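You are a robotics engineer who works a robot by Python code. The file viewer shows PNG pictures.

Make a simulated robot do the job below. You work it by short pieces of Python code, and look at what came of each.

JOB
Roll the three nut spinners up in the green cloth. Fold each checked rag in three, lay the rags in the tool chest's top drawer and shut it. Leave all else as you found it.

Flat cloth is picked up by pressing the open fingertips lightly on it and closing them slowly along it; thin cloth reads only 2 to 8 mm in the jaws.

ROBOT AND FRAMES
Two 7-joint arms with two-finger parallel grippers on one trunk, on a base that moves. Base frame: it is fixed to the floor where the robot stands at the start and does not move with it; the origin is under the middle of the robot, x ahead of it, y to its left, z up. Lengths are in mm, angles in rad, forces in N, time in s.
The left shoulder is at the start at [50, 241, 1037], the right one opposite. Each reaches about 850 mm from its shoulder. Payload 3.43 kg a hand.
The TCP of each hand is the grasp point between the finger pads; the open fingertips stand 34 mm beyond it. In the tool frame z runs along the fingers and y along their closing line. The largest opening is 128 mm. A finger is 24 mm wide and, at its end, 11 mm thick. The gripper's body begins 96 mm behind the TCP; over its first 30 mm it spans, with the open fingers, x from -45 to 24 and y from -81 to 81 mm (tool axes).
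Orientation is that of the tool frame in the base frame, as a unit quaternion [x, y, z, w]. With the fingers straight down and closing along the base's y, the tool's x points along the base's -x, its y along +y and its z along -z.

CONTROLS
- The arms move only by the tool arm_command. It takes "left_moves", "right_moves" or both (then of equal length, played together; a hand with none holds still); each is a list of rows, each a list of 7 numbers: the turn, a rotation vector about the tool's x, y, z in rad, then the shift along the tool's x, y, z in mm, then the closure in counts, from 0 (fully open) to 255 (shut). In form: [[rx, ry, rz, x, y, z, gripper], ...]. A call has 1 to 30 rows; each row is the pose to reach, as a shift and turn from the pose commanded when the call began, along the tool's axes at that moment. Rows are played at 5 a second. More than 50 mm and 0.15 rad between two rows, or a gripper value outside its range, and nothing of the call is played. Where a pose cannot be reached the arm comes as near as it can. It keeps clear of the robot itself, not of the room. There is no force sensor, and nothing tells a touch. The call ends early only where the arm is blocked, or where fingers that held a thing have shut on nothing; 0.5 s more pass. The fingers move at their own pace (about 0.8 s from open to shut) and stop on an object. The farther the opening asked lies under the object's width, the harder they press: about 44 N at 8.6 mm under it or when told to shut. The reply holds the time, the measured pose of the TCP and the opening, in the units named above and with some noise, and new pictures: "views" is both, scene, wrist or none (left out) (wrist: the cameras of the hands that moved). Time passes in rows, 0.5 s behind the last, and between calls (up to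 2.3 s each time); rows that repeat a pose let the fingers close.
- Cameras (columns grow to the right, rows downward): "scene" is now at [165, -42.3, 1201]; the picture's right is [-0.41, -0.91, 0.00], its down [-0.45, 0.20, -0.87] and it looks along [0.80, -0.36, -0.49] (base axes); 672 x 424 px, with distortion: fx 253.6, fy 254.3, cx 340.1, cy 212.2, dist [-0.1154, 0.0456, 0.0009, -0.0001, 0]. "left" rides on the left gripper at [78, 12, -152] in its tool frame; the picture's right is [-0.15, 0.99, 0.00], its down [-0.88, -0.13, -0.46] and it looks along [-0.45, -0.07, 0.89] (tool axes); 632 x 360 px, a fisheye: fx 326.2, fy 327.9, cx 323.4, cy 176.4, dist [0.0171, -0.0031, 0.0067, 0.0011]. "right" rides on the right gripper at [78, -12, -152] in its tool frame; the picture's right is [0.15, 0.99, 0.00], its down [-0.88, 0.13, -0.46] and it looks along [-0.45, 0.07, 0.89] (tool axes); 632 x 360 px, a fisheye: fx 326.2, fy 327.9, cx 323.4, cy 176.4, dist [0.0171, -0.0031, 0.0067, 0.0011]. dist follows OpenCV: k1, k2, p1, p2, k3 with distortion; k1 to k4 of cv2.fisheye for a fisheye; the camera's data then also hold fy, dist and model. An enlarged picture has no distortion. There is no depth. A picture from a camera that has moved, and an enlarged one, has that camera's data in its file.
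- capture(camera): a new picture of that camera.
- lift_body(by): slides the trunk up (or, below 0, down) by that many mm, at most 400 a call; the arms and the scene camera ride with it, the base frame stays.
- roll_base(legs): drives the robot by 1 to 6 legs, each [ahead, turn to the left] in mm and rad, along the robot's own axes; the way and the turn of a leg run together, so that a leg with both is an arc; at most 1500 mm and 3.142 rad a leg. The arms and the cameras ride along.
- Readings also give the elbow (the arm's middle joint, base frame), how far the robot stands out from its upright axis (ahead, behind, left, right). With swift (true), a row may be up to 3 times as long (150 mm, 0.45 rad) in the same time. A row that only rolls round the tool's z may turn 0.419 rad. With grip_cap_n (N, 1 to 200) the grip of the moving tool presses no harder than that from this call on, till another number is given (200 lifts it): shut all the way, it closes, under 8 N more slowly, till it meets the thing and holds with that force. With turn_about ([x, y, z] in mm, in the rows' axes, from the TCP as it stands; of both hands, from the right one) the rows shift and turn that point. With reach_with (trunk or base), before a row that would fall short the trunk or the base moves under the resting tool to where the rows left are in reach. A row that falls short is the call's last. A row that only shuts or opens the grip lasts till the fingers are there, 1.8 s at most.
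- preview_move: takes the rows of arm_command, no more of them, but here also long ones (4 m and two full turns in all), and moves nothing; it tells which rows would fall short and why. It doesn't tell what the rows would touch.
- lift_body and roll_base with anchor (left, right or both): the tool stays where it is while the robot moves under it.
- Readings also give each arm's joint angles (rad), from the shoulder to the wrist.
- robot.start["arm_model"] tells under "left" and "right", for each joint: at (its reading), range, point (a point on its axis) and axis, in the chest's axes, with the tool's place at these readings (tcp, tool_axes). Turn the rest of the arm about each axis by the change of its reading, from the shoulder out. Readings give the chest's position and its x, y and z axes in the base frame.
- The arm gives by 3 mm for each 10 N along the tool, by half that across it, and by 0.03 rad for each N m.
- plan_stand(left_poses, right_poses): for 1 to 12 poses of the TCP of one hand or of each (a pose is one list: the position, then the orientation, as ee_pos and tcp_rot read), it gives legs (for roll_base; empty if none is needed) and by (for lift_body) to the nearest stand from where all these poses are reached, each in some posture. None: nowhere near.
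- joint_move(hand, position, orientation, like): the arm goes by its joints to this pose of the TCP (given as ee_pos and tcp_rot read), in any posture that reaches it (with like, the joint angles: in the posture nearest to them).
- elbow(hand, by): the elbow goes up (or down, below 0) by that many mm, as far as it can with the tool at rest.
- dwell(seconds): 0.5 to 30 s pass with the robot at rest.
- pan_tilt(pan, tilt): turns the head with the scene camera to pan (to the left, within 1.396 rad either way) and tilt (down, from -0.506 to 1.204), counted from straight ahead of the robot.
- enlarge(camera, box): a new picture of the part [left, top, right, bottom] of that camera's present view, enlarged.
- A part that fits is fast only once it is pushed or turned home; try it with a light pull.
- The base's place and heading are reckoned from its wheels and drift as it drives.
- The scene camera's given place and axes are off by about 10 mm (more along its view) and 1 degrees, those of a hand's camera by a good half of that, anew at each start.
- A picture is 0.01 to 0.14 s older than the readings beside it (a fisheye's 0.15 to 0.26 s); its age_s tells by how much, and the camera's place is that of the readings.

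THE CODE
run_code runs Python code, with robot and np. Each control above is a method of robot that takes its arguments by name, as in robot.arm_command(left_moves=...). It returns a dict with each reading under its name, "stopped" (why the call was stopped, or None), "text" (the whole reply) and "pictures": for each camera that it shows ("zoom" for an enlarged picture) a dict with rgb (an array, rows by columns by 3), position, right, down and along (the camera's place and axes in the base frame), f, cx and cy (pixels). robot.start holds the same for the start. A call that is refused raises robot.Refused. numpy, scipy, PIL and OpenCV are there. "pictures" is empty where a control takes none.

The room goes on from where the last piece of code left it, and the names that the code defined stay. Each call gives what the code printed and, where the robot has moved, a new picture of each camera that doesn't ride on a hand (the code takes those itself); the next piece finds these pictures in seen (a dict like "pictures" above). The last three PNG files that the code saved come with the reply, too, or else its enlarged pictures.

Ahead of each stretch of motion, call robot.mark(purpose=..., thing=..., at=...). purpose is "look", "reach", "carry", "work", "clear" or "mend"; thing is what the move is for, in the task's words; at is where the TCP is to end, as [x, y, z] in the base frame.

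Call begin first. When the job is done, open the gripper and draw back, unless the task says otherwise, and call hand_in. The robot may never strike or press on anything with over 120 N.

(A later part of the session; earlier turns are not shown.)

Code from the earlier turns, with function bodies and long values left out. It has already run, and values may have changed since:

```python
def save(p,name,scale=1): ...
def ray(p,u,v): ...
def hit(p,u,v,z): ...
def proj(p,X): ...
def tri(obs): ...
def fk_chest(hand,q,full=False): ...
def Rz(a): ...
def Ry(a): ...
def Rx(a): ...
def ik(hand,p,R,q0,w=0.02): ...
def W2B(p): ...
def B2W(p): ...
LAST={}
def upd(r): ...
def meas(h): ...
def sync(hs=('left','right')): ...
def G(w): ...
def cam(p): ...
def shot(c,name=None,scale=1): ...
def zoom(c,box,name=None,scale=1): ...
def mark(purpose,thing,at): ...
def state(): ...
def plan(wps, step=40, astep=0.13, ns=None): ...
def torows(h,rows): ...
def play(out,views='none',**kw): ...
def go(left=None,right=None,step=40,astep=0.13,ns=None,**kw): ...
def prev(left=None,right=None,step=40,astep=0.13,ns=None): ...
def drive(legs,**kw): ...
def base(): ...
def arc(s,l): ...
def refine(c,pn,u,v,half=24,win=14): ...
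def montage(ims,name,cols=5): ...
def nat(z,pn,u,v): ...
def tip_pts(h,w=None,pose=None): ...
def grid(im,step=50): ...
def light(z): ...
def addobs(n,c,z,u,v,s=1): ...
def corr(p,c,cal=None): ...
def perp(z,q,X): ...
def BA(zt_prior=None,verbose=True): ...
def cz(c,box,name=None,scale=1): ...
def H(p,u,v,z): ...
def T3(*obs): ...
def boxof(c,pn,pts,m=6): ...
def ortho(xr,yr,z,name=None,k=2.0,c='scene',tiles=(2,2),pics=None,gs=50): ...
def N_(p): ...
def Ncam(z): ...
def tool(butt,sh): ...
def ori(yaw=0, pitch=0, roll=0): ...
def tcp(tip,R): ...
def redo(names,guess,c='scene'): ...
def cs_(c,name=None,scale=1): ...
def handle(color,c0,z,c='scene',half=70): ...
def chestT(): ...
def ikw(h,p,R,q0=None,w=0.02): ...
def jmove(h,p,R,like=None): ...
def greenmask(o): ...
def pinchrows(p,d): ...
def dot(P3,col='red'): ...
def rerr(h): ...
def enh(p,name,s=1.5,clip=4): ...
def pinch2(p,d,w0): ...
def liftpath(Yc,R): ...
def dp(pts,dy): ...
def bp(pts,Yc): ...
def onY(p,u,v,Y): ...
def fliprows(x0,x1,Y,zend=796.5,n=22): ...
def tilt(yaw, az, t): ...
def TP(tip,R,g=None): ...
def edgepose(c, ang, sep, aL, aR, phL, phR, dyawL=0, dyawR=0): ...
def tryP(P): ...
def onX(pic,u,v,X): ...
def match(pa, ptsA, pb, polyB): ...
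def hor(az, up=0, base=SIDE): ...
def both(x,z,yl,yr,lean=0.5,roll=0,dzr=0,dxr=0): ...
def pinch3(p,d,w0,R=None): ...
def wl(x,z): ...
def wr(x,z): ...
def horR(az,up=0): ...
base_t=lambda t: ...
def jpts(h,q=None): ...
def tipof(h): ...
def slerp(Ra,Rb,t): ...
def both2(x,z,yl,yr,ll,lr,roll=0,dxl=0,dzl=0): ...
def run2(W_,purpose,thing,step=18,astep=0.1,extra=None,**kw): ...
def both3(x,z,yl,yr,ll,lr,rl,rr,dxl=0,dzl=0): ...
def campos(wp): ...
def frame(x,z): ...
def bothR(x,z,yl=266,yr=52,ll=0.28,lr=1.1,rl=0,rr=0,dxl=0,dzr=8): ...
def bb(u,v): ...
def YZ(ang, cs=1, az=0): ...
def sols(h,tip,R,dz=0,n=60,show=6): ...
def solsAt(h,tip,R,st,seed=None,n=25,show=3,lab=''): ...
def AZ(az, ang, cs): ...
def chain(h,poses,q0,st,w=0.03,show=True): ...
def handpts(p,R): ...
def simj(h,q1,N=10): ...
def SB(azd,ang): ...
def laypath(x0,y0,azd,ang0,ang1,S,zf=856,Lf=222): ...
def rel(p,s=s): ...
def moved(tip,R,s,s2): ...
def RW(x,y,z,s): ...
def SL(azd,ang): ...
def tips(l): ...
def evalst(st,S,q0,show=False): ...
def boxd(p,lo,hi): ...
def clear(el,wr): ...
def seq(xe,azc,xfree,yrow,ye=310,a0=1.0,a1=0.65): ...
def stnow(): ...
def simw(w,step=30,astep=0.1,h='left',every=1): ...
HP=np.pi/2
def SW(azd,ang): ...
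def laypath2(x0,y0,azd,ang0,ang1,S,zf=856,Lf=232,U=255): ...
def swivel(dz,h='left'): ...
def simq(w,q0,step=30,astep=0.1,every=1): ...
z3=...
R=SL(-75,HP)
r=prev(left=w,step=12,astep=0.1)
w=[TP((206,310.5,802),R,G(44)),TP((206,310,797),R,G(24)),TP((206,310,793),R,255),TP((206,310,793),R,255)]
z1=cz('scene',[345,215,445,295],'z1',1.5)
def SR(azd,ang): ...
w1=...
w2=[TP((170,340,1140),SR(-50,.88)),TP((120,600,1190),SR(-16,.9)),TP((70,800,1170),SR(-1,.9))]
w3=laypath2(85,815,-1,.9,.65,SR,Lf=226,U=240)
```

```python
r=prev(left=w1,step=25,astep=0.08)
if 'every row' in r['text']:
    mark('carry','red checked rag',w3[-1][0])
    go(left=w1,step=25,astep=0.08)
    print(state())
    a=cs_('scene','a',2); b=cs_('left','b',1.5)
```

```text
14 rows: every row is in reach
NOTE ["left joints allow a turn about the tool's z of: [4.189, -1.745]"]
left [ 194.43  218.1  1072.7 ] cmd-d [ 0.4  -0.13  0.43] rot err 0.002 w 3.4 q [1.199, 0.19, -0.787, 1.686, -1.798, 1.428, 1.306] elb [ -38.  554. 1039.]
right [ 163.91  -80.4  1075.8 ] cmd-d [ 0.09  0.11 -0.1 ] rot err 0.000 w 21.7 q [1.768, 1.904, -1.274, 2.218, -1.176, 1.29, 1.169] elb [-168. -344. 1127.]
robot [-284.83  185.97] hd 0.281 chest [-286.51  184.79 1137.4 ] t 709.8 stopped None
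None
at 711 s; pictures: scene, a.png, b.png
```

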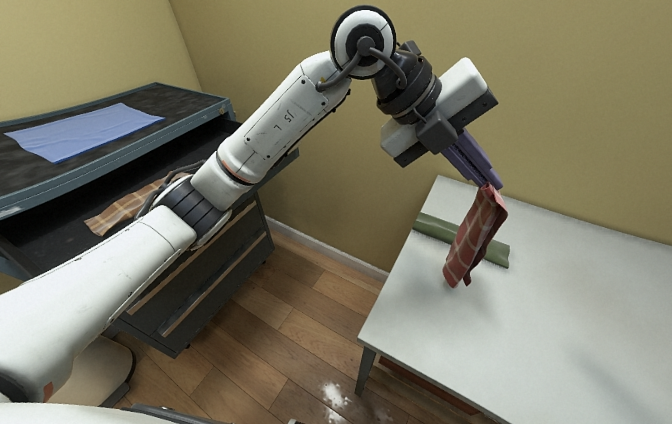

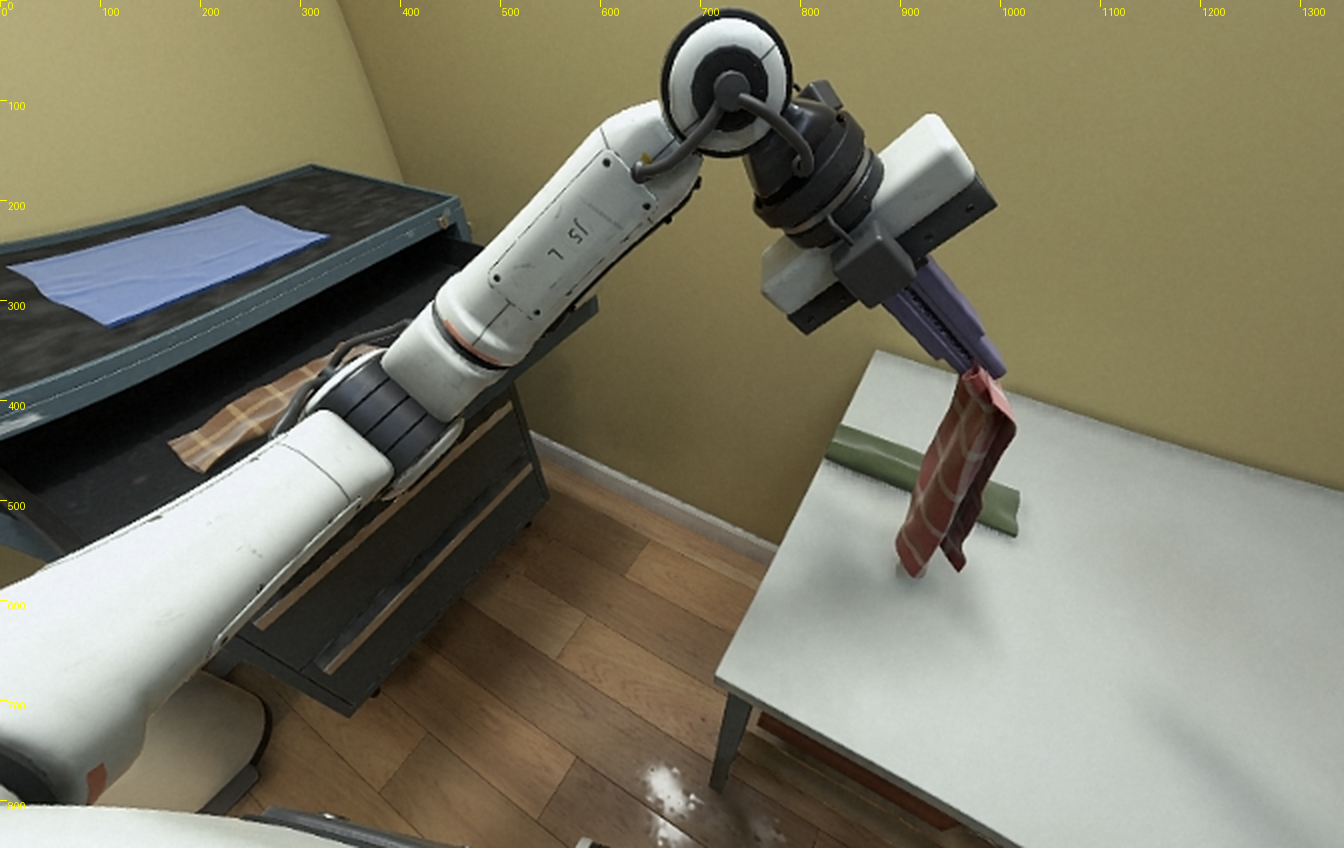

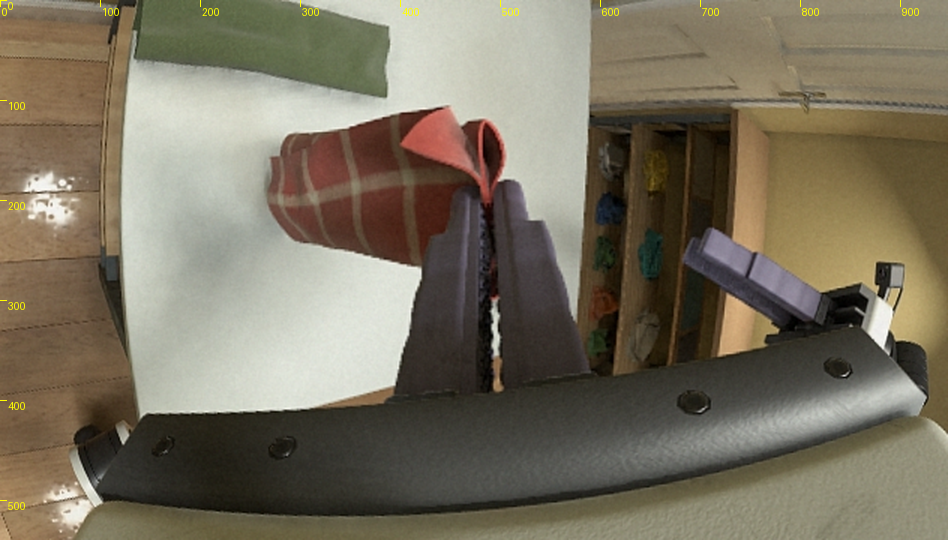

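```python
z1=cz('scene',[415,170,535,300],'z1',1.8); z2=cz('left',[165,50,345,195],'z2',1.5)
```

```text
at 713 s; pictures: z1.png, z2.png
```

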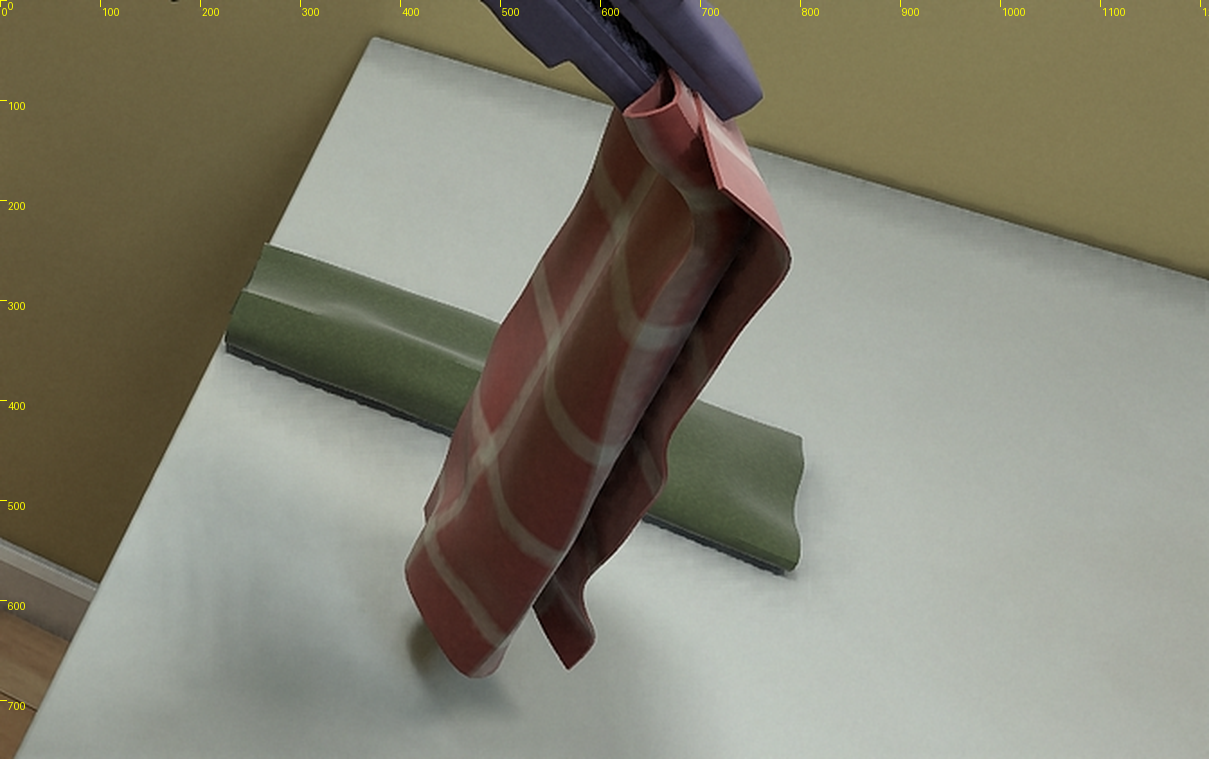

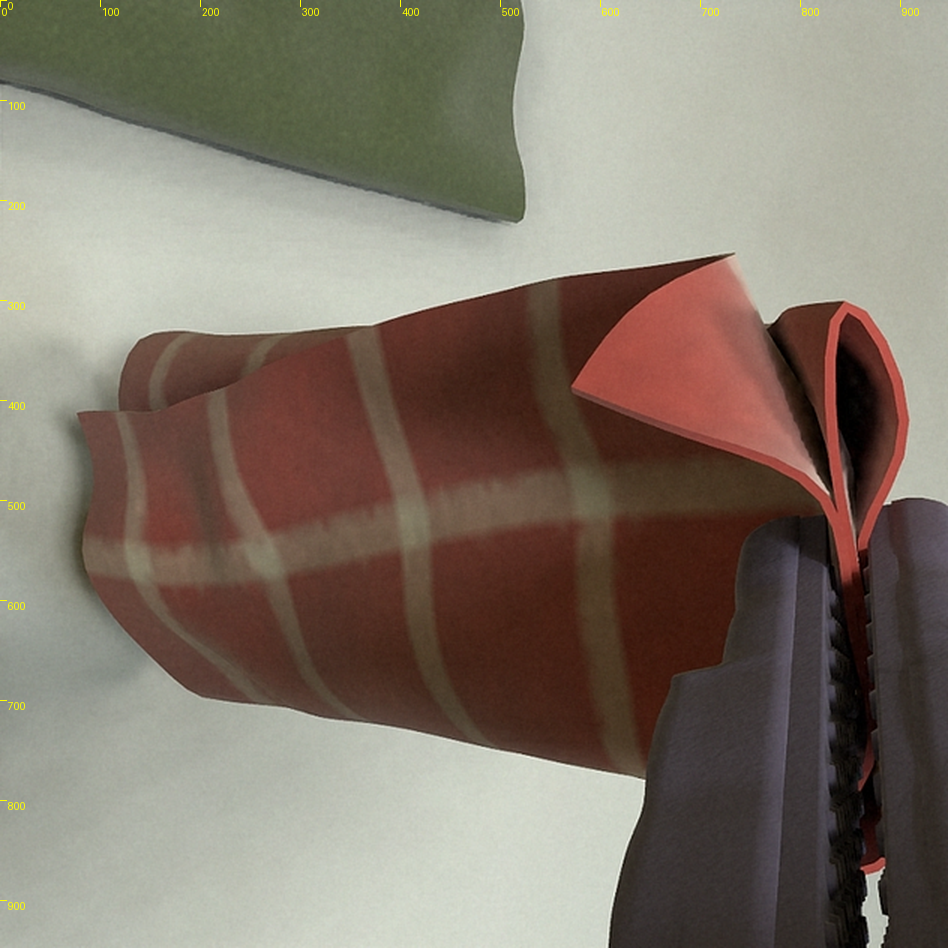

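```python
w2=[TP((170,340,1140),SR(-50,.88)),TP((115,600,1195),SR(-16,.9)),TP((62,802,1150),SR(-1,.9))]
w2=[TP((170,340,1140),SR(-50,.88)),TP((115,600,1195),SR(-16,.9)),TP((64,790,1185),SR(-2,.9)),TP((60,805,1135),SR(-1,.9))]
r=prev(left=w2,step=30,astep=0.1)
if 'every row' in r['text']:
    go(left=w2,step=[30,30,30,25],astep=0.1)
    r=robot.pan_tilt(pan=0.85,tilt=0.6); upd(r)
    print(state())
    a=cs_('scene','a',2); b=cs_('left','b',1.5)
```

```text
24 rows: every row is in reach
NOTE ["left joints allow a turn about the tool's z of: [4.363, -1.571]"]
left [  32.13  799.97 1157.7 ] cmd-d [-1.37 -1.35  1.72] rot err 0.006 w 3.4 q [0.473, 1.248, 0.407, 1.801, -1.758, 1.583, 1.482] elb [-333.  731. 1066.]
right [ 163.92  -80.5  1075.9 ] cmd-d [0.1  0.01 0.  ] rot err 0.000 w 21.7 q [1.768, 1.904, -1.276, 2.22, -1.176, 1.288, 1.169] elb [-168. -344. 1127.]
robot [-284.83  185.97] hd 0.281 chest [-286.6   184.68 1138.1 ] t 719.6 stopped None
None
at 720 s; pictures: scene, a.png, b.png
```

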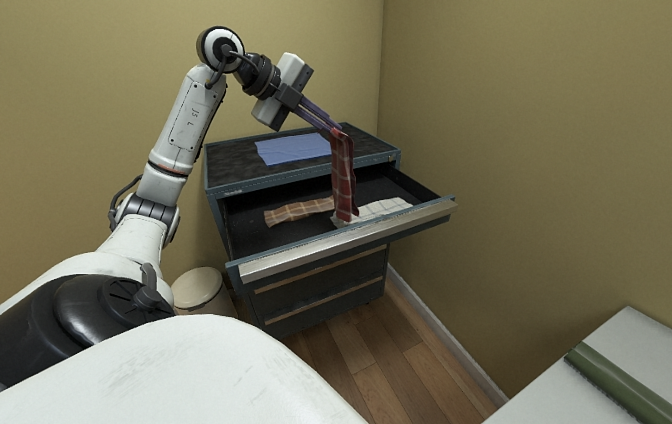

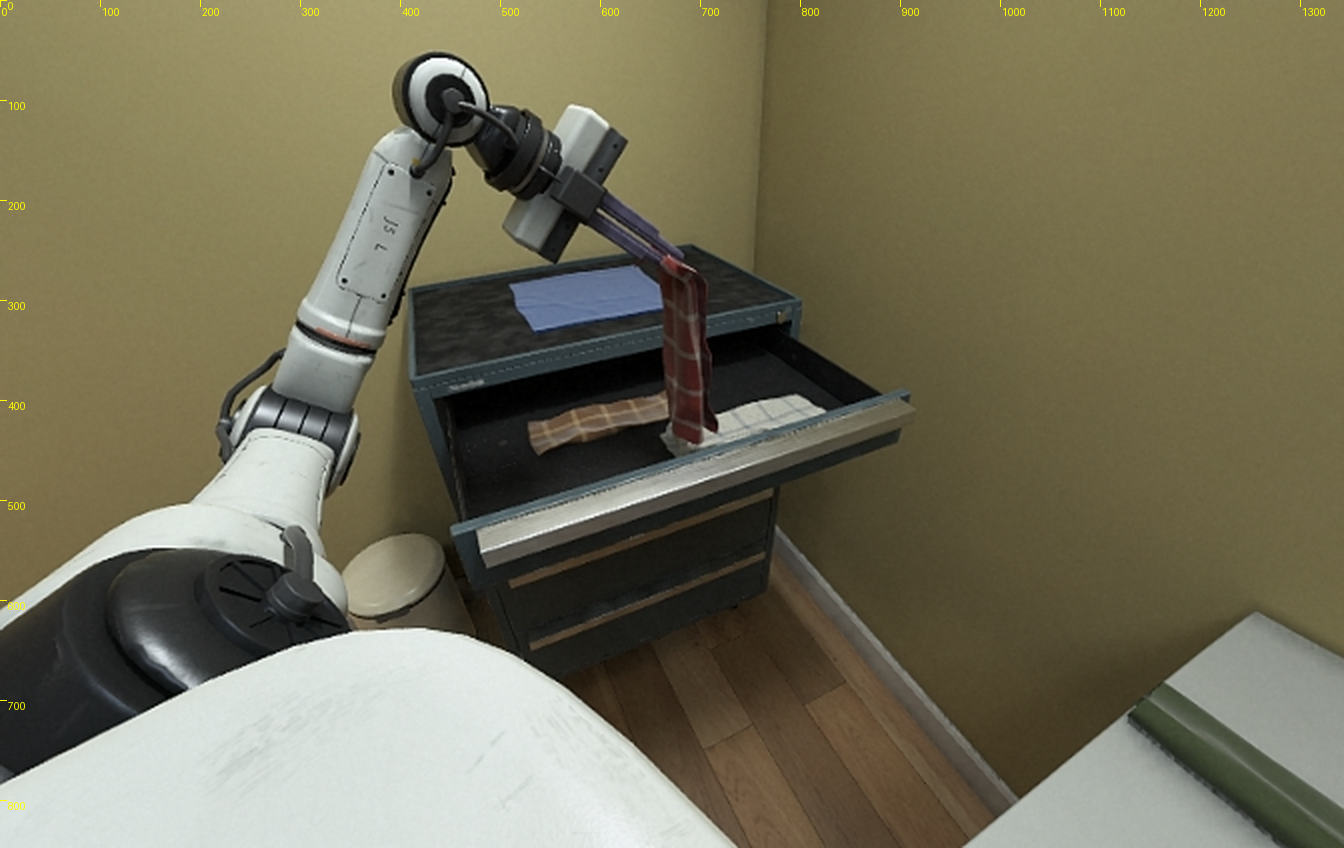

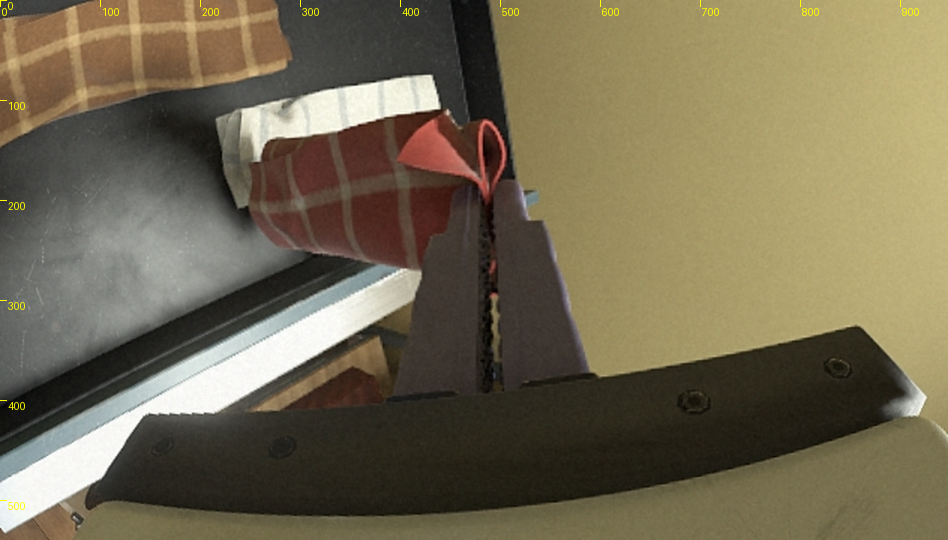

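```python
z1=cz('scene',[210,170,390,290],'z1',1.8)
print('near fold',T3((a,697,443),(b,280,248)))
print('left wall top',H(a,440,404,915),H(a,462,520,915),'bottom',H(a,456,450,856),H(a,470,512,856),'front panel L',H(a,451,526,931))
print('white',[H(b,u,v,860).round() for u,v in [(217,118),(238,208),(432,75)]],'front bottom',H(b,0,396,856),H(b,300,262,856))
```

```text
near fold (array([ 67.72, 765.77, 912.88]), [1.2, 1.2])
left wall top [-227.54 1029.7   915.  ] [-227.48  754.45  915.  ] bottom [-222.78  986.58  856.  ] [-221.97  836.05  856.  ] front panel L [-237.6   731.13  931.  ]
white [array([ 64., 876., 860.]), array([ 62., 799., 860.]), array([318., 873., 860.])] front bottom [-179.24  744.04  856.  ] [106.39 731.64 856.  ]
at 720 s; pictures: z1.png
```

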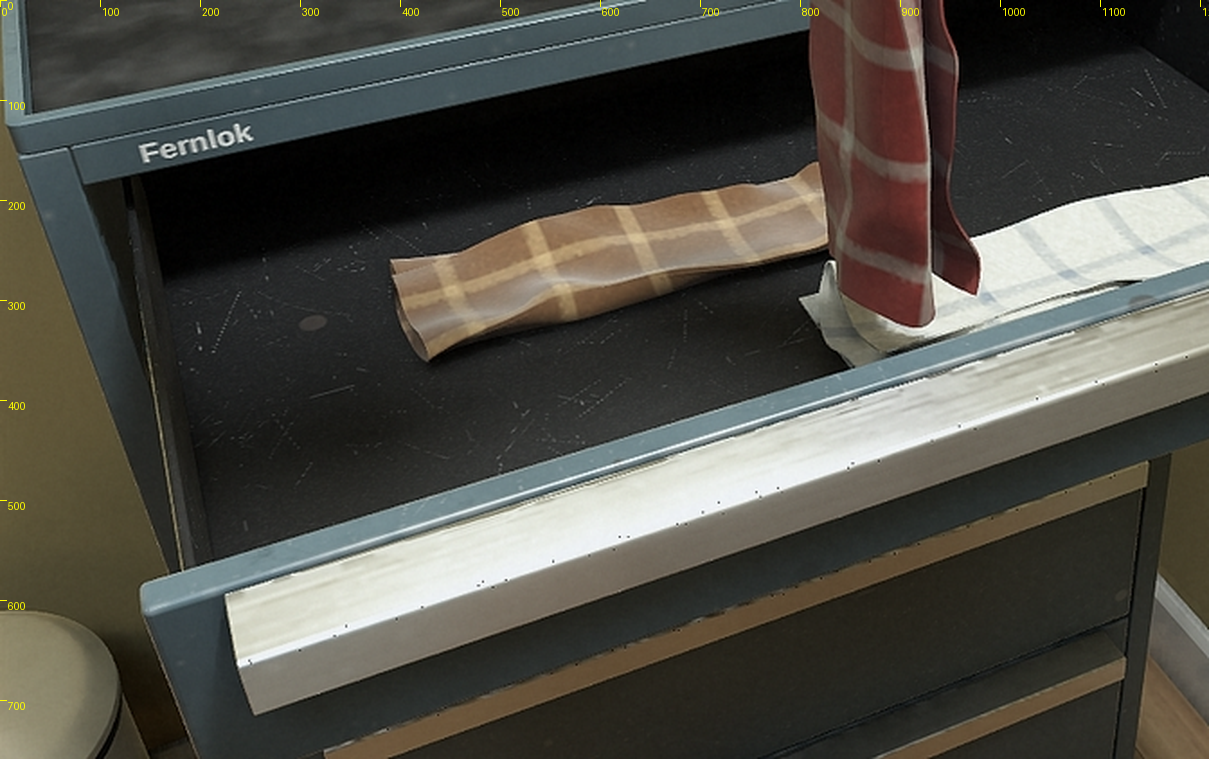

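```python
pts=[(58,810,1097),(38,812,1074),(-2,813,1039),(-55,814,989),(-110,815,932),(-145,816,902),(-166,816,887)]
w3=[TP(p,SR(-1,g)) for p,g in zip(pts,np.linspace(.88,.64,len(pts)))]
simq(w3,LAST['left_joint angles'],every=3)
r=prev(left=w3,step=22,astep=0.1)
if 'every row' in r['text']:
    go(left=w3,step=22,astep=0.1)
    print(state()); print(tipof('left'))
    z1=cz('scene',[210,170,390,290],'z1',1.8); b=cs_('left','b',1.5)
```

```text
[  59.  808. 1117.] [ 0.42  1.2   0.44  1.81 -1.79  1.59  1.45] elb [-331.  727. 1051.] wr [-149.  778. 1286.] clr 156
[  18.  813. 1056.] [ 0.2   1.04  0.71  1.9  -1.87  1.72  1.34] elb [-340.  705.  997.] wr [-179.  783. 1239.] clr 126
[ -37.  814. 1006.] [ 0.03  0.87  0.95  1.98 -1.91  1.83  1.2 ] elb [-358.  673.  952.] wr [-225.  784. 1198.] clr 124
[-92. 815. 950.] [-0.12  0.71  1.12  2.03 -1.94  1.87  1.03] elb [-383.  632.  915.] wr [-272.  785. 1149.] clr 130
[-145.  816.  902.] [-0.24  0.59  1.25  2.03 -1.96  1.89  0.85] elb [-408.  597.  896.] wr [-314.  786. 1110.] clr 148
err 0.0 margin 0.11 minclr 123.42469763567162
20 rows: every row is in reach
NOTE ["left joints allow a turn about the tool's z of: [3.84, -2.094]"]
left [-187.69  810.77  916.  ] cmd-d [-1.47 -1.44  1.93] rot err 0.007 w 3.4 q [-0.515, 0.62, 1.286, 2.033, -1.836, 1.705, 0.878] elb [-470.  587.  925.]
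right [ 163.91  -80.4  1075.9 ] cmd-d [0.09 0.11 0.  ] rot err 0.000 w 21.7 q [1.768, 1.906, -1.276, 2.22, -1.178, 1.286, 1.169] elb [-168. -344. 1128.]
robot [-284.83  185.97] hd 0.281 chest [-286.6   184.68 1138.2 ] t 724.1 stopped None
None
[-166.  816.  887.]
at 724 s; pictures: scene, z1.png, b.png
```

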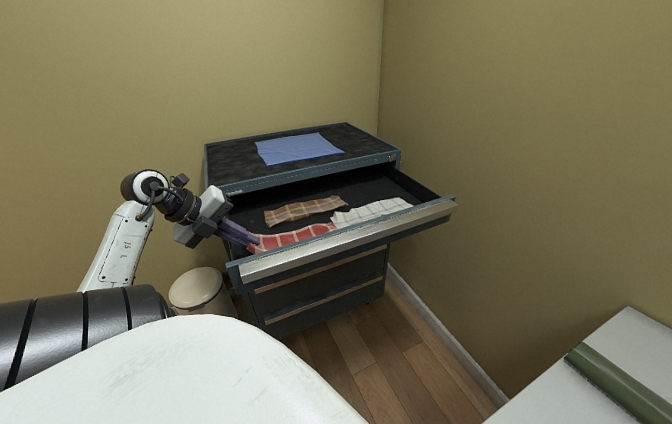

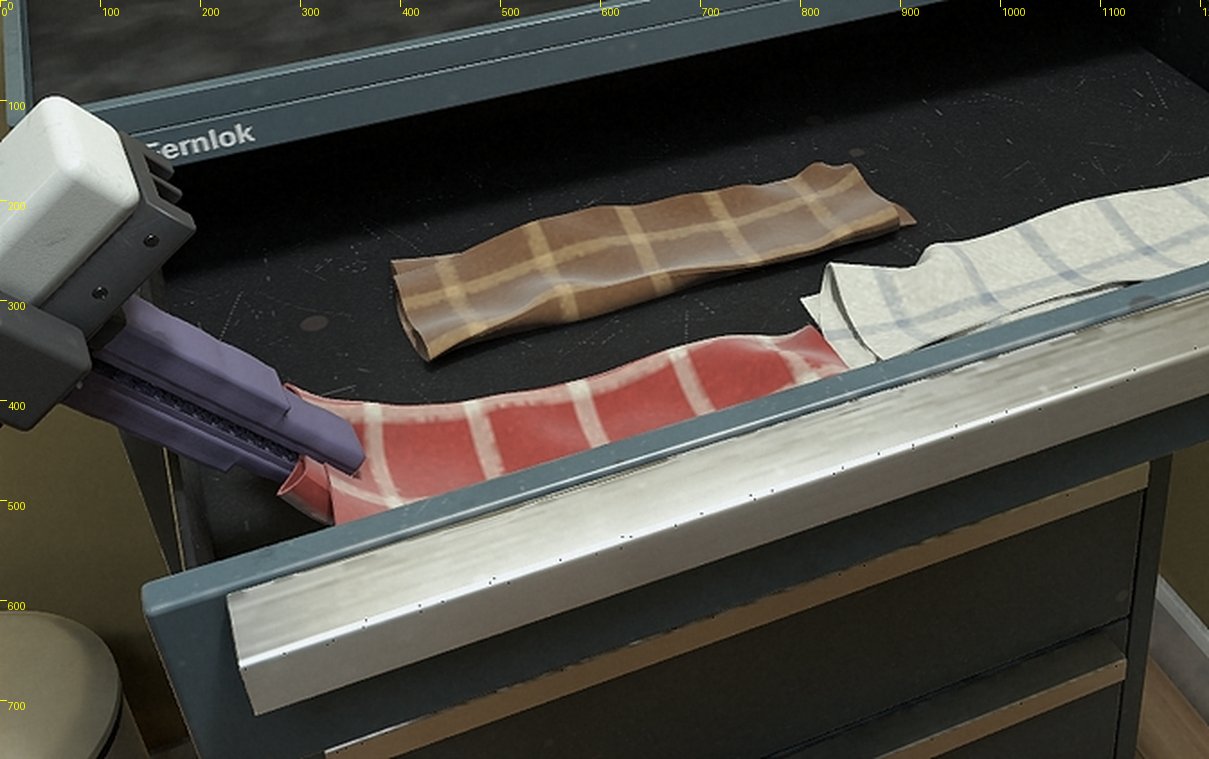

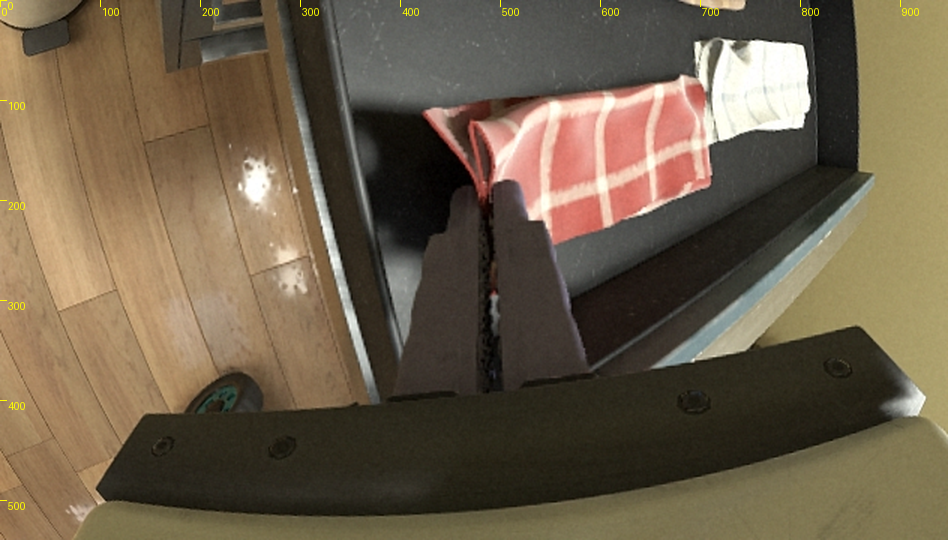

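```python
R=SR(-1,.64)
w1=[TP((-166,816,886),R,G(18))]
w2=[TP((-183,816,903),R,G(18)),TP((-200,815,930),R,G(18)),TP((-215,805,985),SR(0,.75),G(18))]
r=prev(left=w1+w2,step=15,astep=0.1)
if 'every row' in r['text']:
    mark('clear','red checked rag',w2[-1][0])
    go(left=w1,step=15)
    go(left=w2,step=[12,15,25],astep=0.1)
    print(state()); print(tipof('left'))
    z1=cz('scene',[210,170,390,290],'z1',1.8); b=cs_('left','b',1.5)
```

```text
10 rows: every row is in reach
NOTE ["left joints allow a turn about the tool's z of: [3.84, -2.269]"]
NOTE ["left joints allow a turn about the tool's z of: [3.84, -2.094]"]
left [-239.46  799.12 1011.1 ] cmd-d [-1.45 -1.74  1.41] rot err 0.005 w 18.2 q [-0.749, 0.682, 1.665, 2.035, -1.494, 1.742, 0.951] elb [-515.  589.  971.]
right [ 163.82  -80.51 1076.  ] cmd-d [0.  0.  0.1] rot err 0.000 w 21.7 q [1.768, 1.902, -1.272, 2.217, -1.176, 1.292, 1.171] elb [-168. -344. 1126.]
robot [-284.83  185.97] hd 0.281 chest [-286.61  184.78 1136.9 ] t 727.2 stopped None
None
[-215.  805.  985.]
at 727 s; pictures: scene, z1.png, b.png
```

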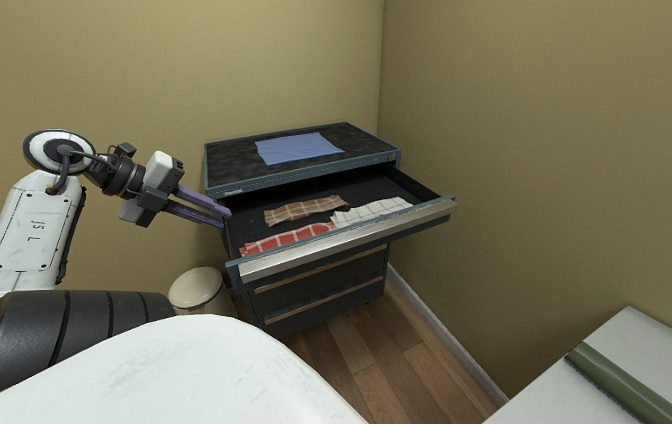

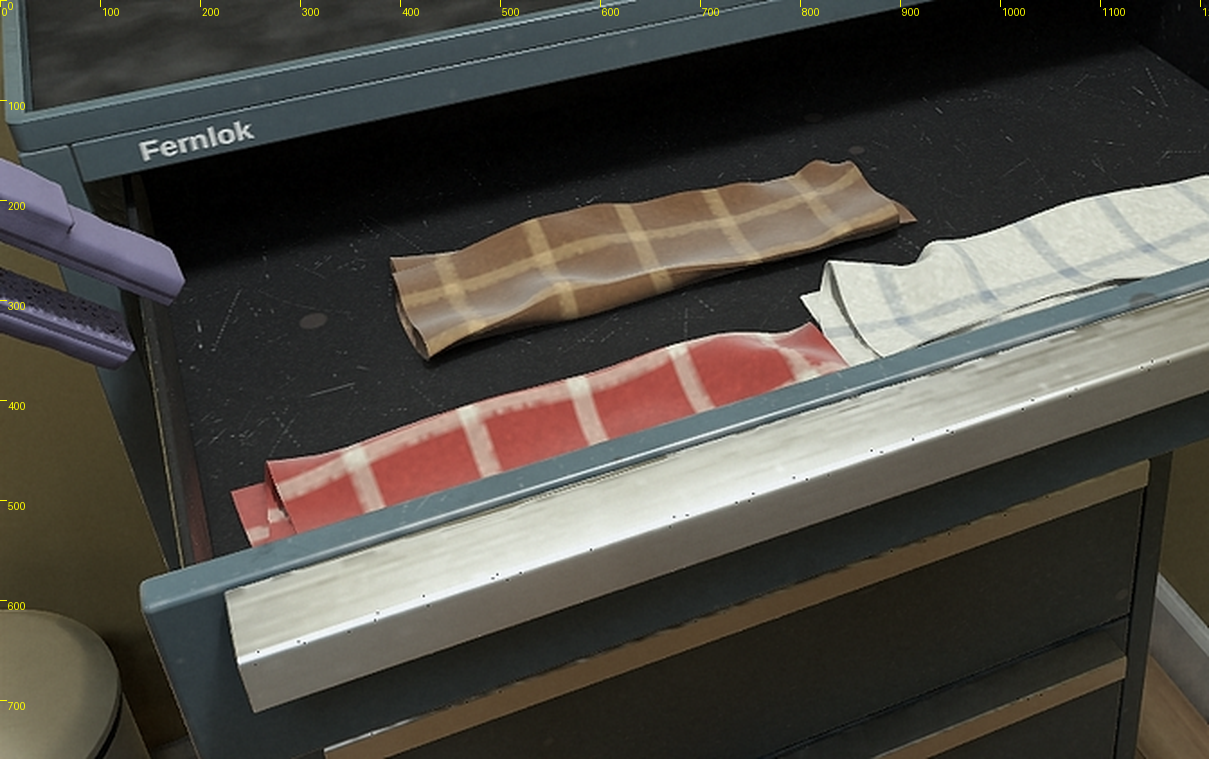

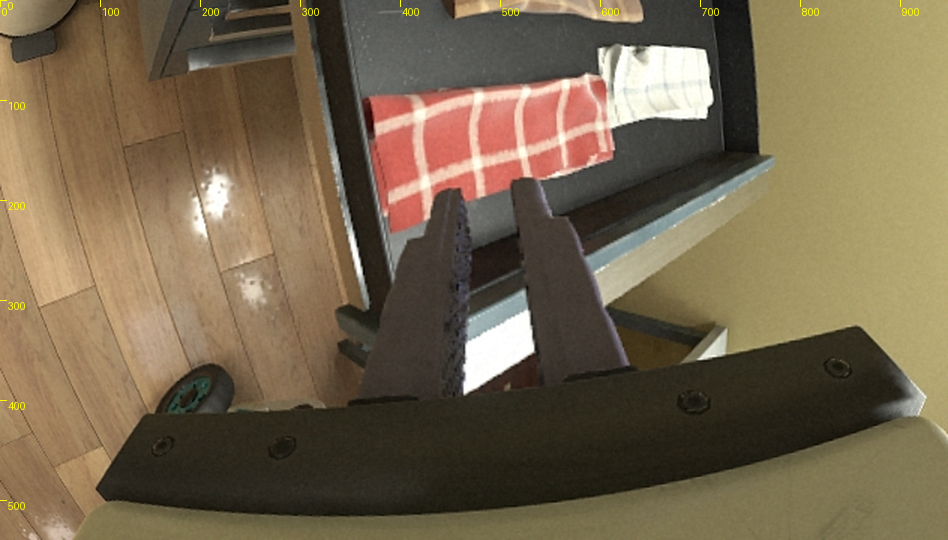

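```python
z2=cz('left',[225,10,485,170],'z2',2.0)
print('red',[H(b,u,v,860).round() for u,v in [(364,98),(390,231),(613,157),(600,77),(480,88),(490,196)]])
z3=cz('scene',[545,325,672,424],'z3',1.4)
```

```text
red [array([-194.,  860.,  860.]), array([-195.,  774.,  860.]), array([ 58., 771., 860.]), array([ 50., 850., 860.]), array([-100.,  853.,  860.]), array([-107.,  774.,  860.])]
at 727 s; pictures: z2.png, z3.png
```

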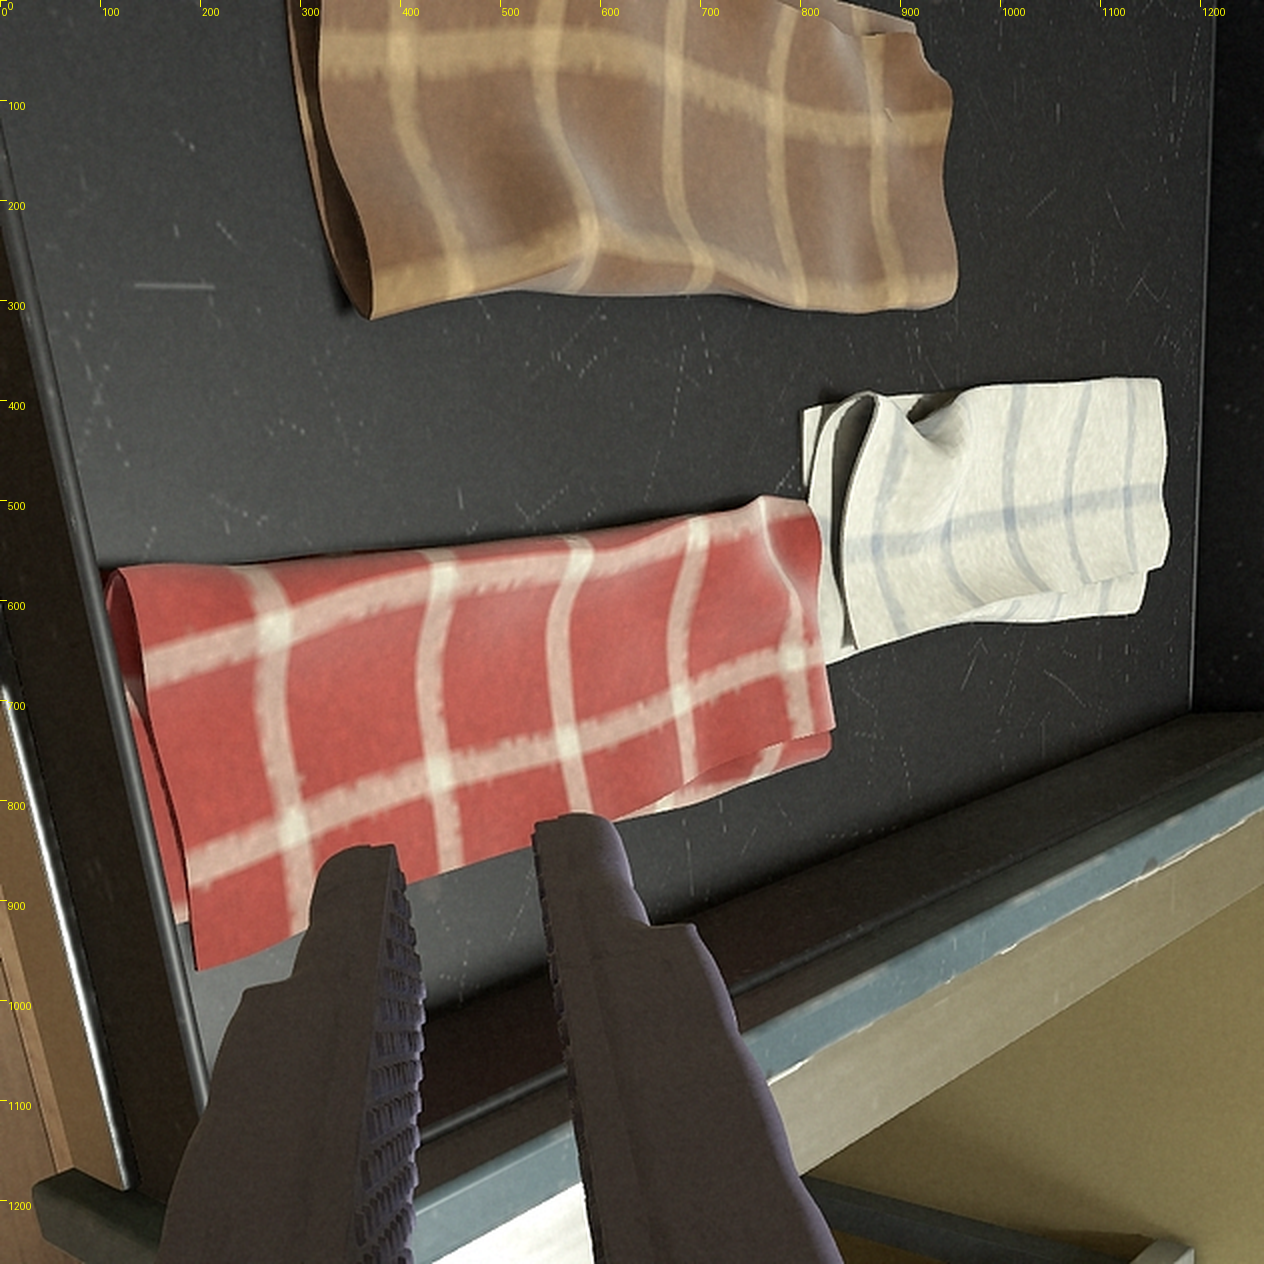

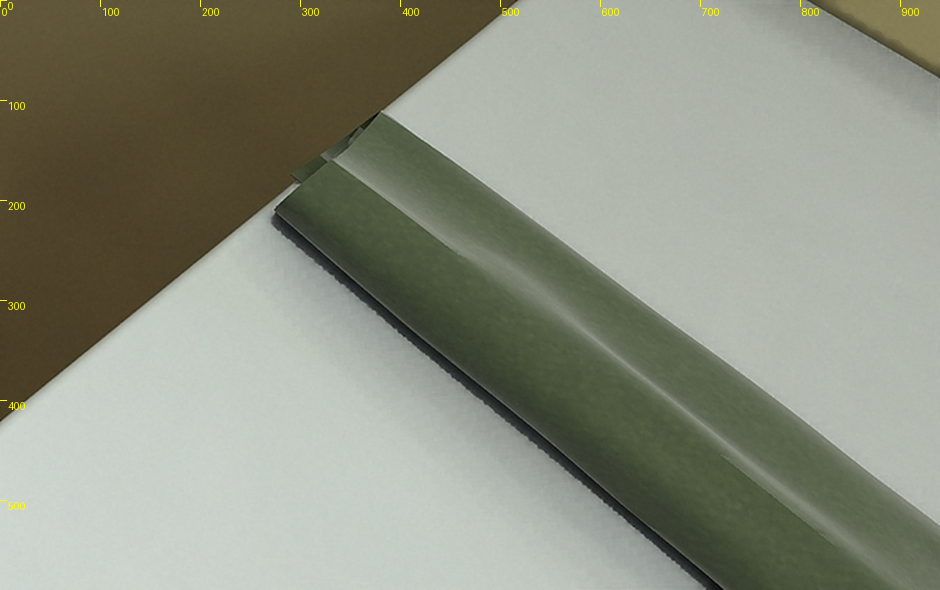

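```python
for az0,an0,X in [(30,1.15,80),(38,1.25,110),(25,1.0,90)]:
    w=[TP((-90,740,1005),SL(12,.9),G(8)),TP((X-30,650,985),SL(az0-4,an0-.05),255),TP((X,640,917),SL(az0,an0),255),TP((X+4,820,917),SL(45,1.25),255),TP((X+8,965,917),SL(55,1.3),255)]
    print(az0,an0,X); simq(w,LAST['left_joint angles'],step=35,every=3); r=prev(left=w,step=35,astep=0.1)
```

```text
30 1.15 80
[-183.  790.  993.] [-0.72  0.69  1.61  2.12 -1.5   1.68  1.08] elb [-509.  594.  968.] wr [-372.  754. 1182.] clr 253
[ -90.  740. 1005.] [-0.65  0.73  1.39  2.36 -1.64  1.47  1.48] elb [-492.  607.  962.] wr [-297.  696. 1173.] clr 213
[  5. 677. 998.] [-0.51  0.93  0.92  2.51 -2.08  1.28  2.  ] elb [-449.  657.  980.] wr [-202.  632. 1150.] clr 166
[ 63. 645. 964.] [-0.01  0.51  0.19  2.51 -2.86  1.47  1.99] elb [-334.  584.  868.] wr [-127.  560. 1085.] clr 109
[ 82. 655. 917.] [-0.07 -0.4   0.52  2.49 -2.86  1.13  1.05] elb [-276.  322.  847.] wr [-151.  546. 1005.] clr 149
[ 84. 781. 917.] [ 0.31 -0.4   0.87  2.24 -2.86  1.06  0.83] elb [-178.  356.  864.] wr [-124.  623.  990.] clr 79
[ 86. 882. 917.] [ 0.83 -0.4   1.35  1.97 -2.86  0.97  0.36] elb [-67. 392. 942.] wr [-95. 689. 975.] clr 44
[ 88. 965. 917.] [ 1.49 -0.18  2.02  1.7  -2.86  0.85 -0.43] elb [  -1.  479. 1103.] wr [-56. 743. 970.] clr 39
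err 53.7 margin 0.00 minclr 38.36283937388134
22 rows: left hand would fall short: row 6, 7, 8, 9, 10, 11, 12, 13, 14, 15, 16, 17, 18, 19, 20, 21, 22 (row 6: joint 4 at its end (1 is at the shoulder); short by 26.0 mm and 0.035 rad; another posture of the arm reaches the last pose; with reach_with the robot looks for a place from which the rows are in reach)
38 1.25 110
[-183.  789.  993.] [-0.72  0.69  1.61  2.12 -1.5   1.68  1.08] elb [-509.  593.  968.] wr [-372.  754. 1182.] clr 253
[ -90.  740. 1005.] [-0.65  0.73  1.39  2.36 -1.64  1.47  1.48] elb [-492.  607.  962.] wr [-297.  696. 1173.] clr 213
[   7.  687. 1001.] [-0.46  0.9   0.87  2.51 -2.16  1.3   2.01] elb [-441.  655.  970.] wr [-199.  630. 1147.] clr 158
[ 80. 650. 985.] [-1.15  1.62  1.04  2.51 -2.72  1.2   3.  ] elb [-360.  736. 1141.] wr [-119.  557. 1115.] clr 199
[110. 640. 917.] [-1.15  1.62  0.86  2.48 -2.86  1.08  3.  ] elb [-360.  736. 1137.] wr [-121.  565. 1075.] clr 173
[113. 708. 917.] [-1.15  1.6   0.87  2.35 -2.85  1.04  3.  ] elb [-366.  735. 1135.] wr [-105.  602. 1069.] clr 156
[114. 820. 917.] [ 0.52  1.4  -0.73  2.06 -2.86  1.09  3.  ] elb [-347.  734. 1088.] wr [ -58.  659. 1051.] clr 121
[116. 908. 917.] [ 0.7   1.39 -0.9   1.81 -2.86  0.96  3.  ] elb [-336.  736. 1091.] wr [ -40.  726. 1042.] clr 111
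err 114.8 margin 0.00 minclr 104.44874119412839
24 rows: left hand would fall short: row 6, 7, 8, 9, 10, 11, 12, 13, 14, 15, 16, 17, 18, 19, 20, 21, 22, 23, 24 (row 6: joint 4 at its end (1 is at the shoulder); short by 27.0 mm and 0.052 rad; another posture of the arm reaches the last pose; with reach_with the robot looks for a place from which the rows are in reach)
25 1.0 90
[-182.  788.  992.] [-0.72  0.69  1.6   2.12 -1.51  1.68  1.08] elb [-509.  593.  967.] wr [-371.  753. 1182.] clr 253
[ -90.  740. 1005.] [-0.65  0.73  1.39  2.36 -1.64  1.47  1.48] elb [-492.  607.  962.] wr [-297.  696. 1173.] clr 213
[  -4.  687. 1000.] [-0.6   0.98  1.04  2.51 -1.98  1.32  1.98] elb [-458.  663.  999.] wr [-209.  633. 1165.] clr 184
[ 60. 650. 985.] [-0.94  1.46  1.01  2.51 -2.32  1.13  2.64] elb [-399.  726. 1118.] wr [-137.  581. 1148.] clr 206
[ 90. 640. 917.] [-1.15  1.63  0.87  2.48 -2.75  1.05  3.  ] elb [-358.  737. 1138.] wr [-120.  564. 1077.] clr 175
[ 94. 734. 915.] [ 0.3   1.43 -0.55  2.31 -2.86  1.18  3.  ] elb [-360.  733. 1091.] wr [ -93.  598. 1059.] clr 142
[ 95. 851. 917.] [ 0.62 -0.4   1.14  2.03 -2.86  0.97  0.57] elb [-107.  379.  904.] wr [-97. 671. 977.] clr 46
[ 97. 938. 917.] [ 1.53 -0.23  2.07  1.76 -2.86  0.88 -0.47] elb [   3.  462. 1115.] wr [-54. 721. 972.] clr 41
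err 40.4 margin 0.00 minclr 40.61832701856463
23 rows: left hand would fall short: row 7, 8, 9, 10, 11, 12, 13, 14, 15, 16, 17, 18, 19, 20, 21, 22, 23 (row 7: joint 4 at its end (1 is at the shoulder); short by 23.0 mm and 0.017 rad; another posture of the arm reaches the last pose; with reach_with the robot looks for a place from which the rows are in reach)
at 727 s; pictures: scene
```

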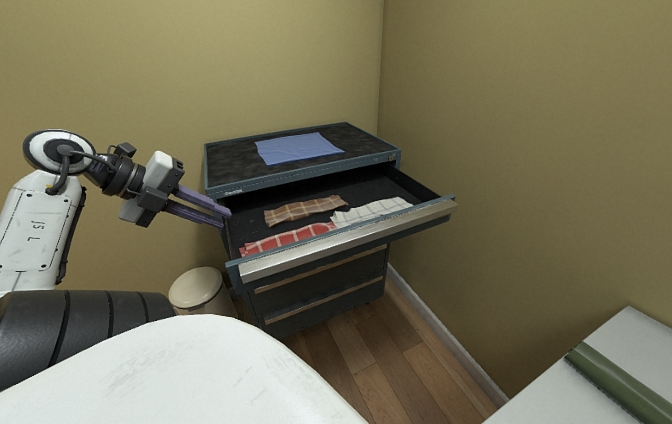

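```python
def PU(a,b,az=0): return AZ(np.radians(az),a,1)@Ry(b)
for a0,b0,a1,b1,X in [(0.35,0.5,0.45,0.8,80),(0.2,0.55,0.3,0.85,80)]:
    w=[TP((-90,740,1005),PU(.65,.25),G(8)),TP((X-30,655,975),PU(a0+.1,b0-.08),255),TP((X,650,912),PU(a0,b0),255),TP((X+4,820,911),PU((a0+a1)/2,(b0+b1)/2+.05),255),TP((X+8,965,910),PU(a1,b1),255)]
    print(a0,b0,a1,b1,X); simq(w,LAST['left_joint angles'],step=35,every=2); r=prev(left=w,step=35,astep=0.1)
```

```text
0.35 0.5 0.45 0.8 80
[-191.  794.  993.] [-0.75  0.72  1.63  2.12 -1.52  1.71  1.06] elb [-511.  599.  977.] wr [-370.  754. 1192.] clr 259
[-142.  768. 1002.] [-0.76  0.82  1.55  2.27 -1.61  1.65  1.3 ] elb [-502.  624.  994.] wr [-311.  715. 1206.] clr 243
[ -90.  740. 1005.] [-0.78  0.99  1.43  2.39 -1.72  1.59  1.59] elb [-483.  660. 1026.] wr [-248.  673. 1213.] clr 231
[-29. 701. 999.] [-0.85  1.33  1.28  2.45 -1.86  1.56  1.99] elb [-426.  714. 1096.] wr [-167.  617. 1214.] clr 234
[ 31. 663. 984.] [-0.95  1.75  1.2   2.38 -1.93  1.55  2.34] elb [-329.  738. 1173.] wr [ -87.  562. 1205.] clr 253
[ 64. 652. 955.] [-1.06  1.98  1.15  2.27 -1.98  1.54  2.48] elb [-261.  732. 1199.] wr [ -35.  535. 1178.] clr 261
[ 80. 650. 912.] [-1.15  2.13  1.08  2.18 -2.04  1.52  2.56] elb [-215.  721. 1201.] wr [  -1.  520. 1135.] clr 243
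[ 82. 696. 911.] [-1.15  2.08  1.02  2.14 -2.15  1.51  2.52] elb [-230.  726. 1195.] wr [   1.  548. 1121.] clr 225
[ 83. 782. 911.] [-1.14  1.96  0.96  2.01 -2.27  1.41  2.36] elb [-264.  735. 1182.] wr [   2.  617. 1108.] clr 186
[ 85. 851. 911.] [-1.15  1.9   0.94  1.87 -2.35  1.3   2.26] elb [-279.  738. 1174.] wr [   4.  673. 1097.] clr 166
[ 86. 910. 910.] [-1.15  1.89  0.9   1.71 -2.38  1.17  2.19] elb [-284.  738. 1171.] wr [   5.  724. 1088.] clr 157
[ 88. 965. 910.] [-1.15  1.91  0.84  1.54 -2.38  1.02  2.15] elb [-278.  738. 1172.] wr [   6.  771. 1079.] clr 148
err 0.0 margin 0.00 minclr 148.35436047409166
23 rows: every row is in reach
0.2 0.55 0.3 0.85 80
[-190.  793.  992.] [-0.75  0.72  1.62  2.12 -1.53  1.71  1.06] elb [-511.  599.  976.] wr [-368.  753. 1191.] clr 258
[-140.  767. 1002.] [-0.76  0.82  1.54  2.28 -1.61  1.65  1.31] elb [-502.  624.  994.] wr [-308.  713. 1206.] clr 242
[ -90.  740. 1005.] [-0.78  0.99  1.43  2.39 -1.72  1.59  1.59] elb [-483.  660. 1026.] wr [-248.  673. 1213.] clr 231
[ -38.  707. 1000.] [-0.84  1.33  1.31  2.43 -1.83  1.61  1.95] elb [-427.  713. 1096.] wr [-169.  622. 1220.] clr 236
[ 13. 674. 990.] [-0.93  1.73  1.23  2.36 -1.86  1.63  2.26] elb [-334.  738. 1172.] wr [ -89.  569. 1217.] clr 255
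[ 50. 655. 975.] [-1.02  2.03  1.2   2.21 -1.84  1.66  2.4 ] elb [-251.  727. 1212.] wr [ -21.  533. 1205.] clr 279
[ 75. 650. 927.] [-1.15  2.19  1.13  2.1  -1.92  1.62  2.47] elb [-199.  713. 1210.] wr [  21.  515. 1155.] clr 258
[ 81. 663. 911.] [-1.15  2.26  1.04  2.05 -1.96  1.6   2.5 ] elb [-182.  705. 1213.] wr [  35.  513. 1130.] clr 248
[ 83. 738. 911.] [-1.14  2.15  0.97  1.98 -2.1   1.55  2.38] elb [-212.  719. 1203.] wr [  35.  570. 1117.] clr 213
[ 84. 820. 911.] [-1.14  2.06  0.91  1.85 -2.23  1.44  2.25] elb [-236.  728. 1192.] wr [  35.  636. 1102.] clr 176
[ 86. 881. 910.] [-1.15  2.01  0.88  1.71 -2.29  1.33  2.16] elb [-248.  732. 1185.] wr [  35.  689. 1094.] clr 163
[ 87. 938. 910.] [-1.15  2.01  0.83  1.56 -2.31  1.19  2.1 ] elb [-248.  732. 1184.] wr [  35.  738. 1085.] clr 154
err 0.0 margin 0.00 minclr 149.20070052160668
24 rows: every row is in reach
at 727 s; pictures: scene
```

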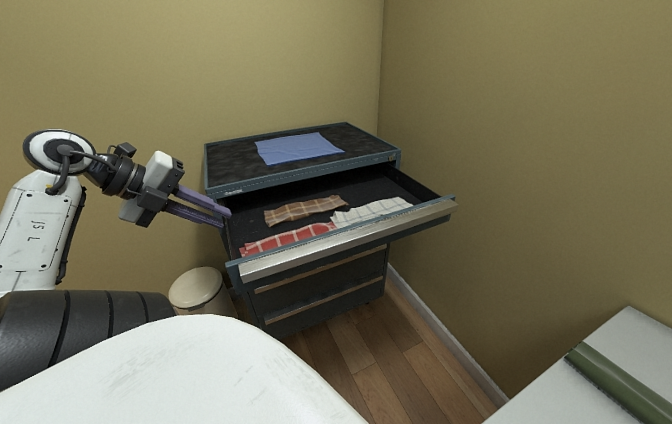

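```python
w=[TP((-90,740,1005),PU(.65,.25),G(8)),TP((50,648,975),PU(.45,.42),255),TP((80,646,912),PU(.35,.5),255)]
r=prev(left=w,step=35,astep=0.1)
if 'every row' in r['text']:
    mark('reach',"tool chest's top drawer",w[-1][0])
    go(left=w,step=[35,35,25],astep=0.1)
    print(state()); print(tipof('left'))
    a=cs_('scene','a',2); b=cs_('left','b',1.5)
```

```text
14 rows: every row is in reach
NOTE ["left joints allow a turn about the tool's z of: [5.76, -0.349]"]
left [ 68.93 629.78 941.2 ] cmd-d [-0.84  0.08  1.17] rot err 0.008 w 0.0 q [-0.939, 2.231, 0.822, 2.187, -1.972, 1.396, 2.648] elb [-207.  704. 1245.]
right [ 163.69  -80.22 1076.1 ] cmd-d [-0.13  0.29  0.2 ] rot err 0.004 w 21.7 q [1.768, 1.902, -1.272, 2.218, -1.176, 1.292, 1.171] elb [-168. -344. 1127.]
robot [-284.83  185.97] hd 0.281 chest [-286.82  184.86 1137.1 ] t 730.5 stopped None
None
[ 80. 646. 912.]
at 730 s; pictures: scene, a.png, b.png
```

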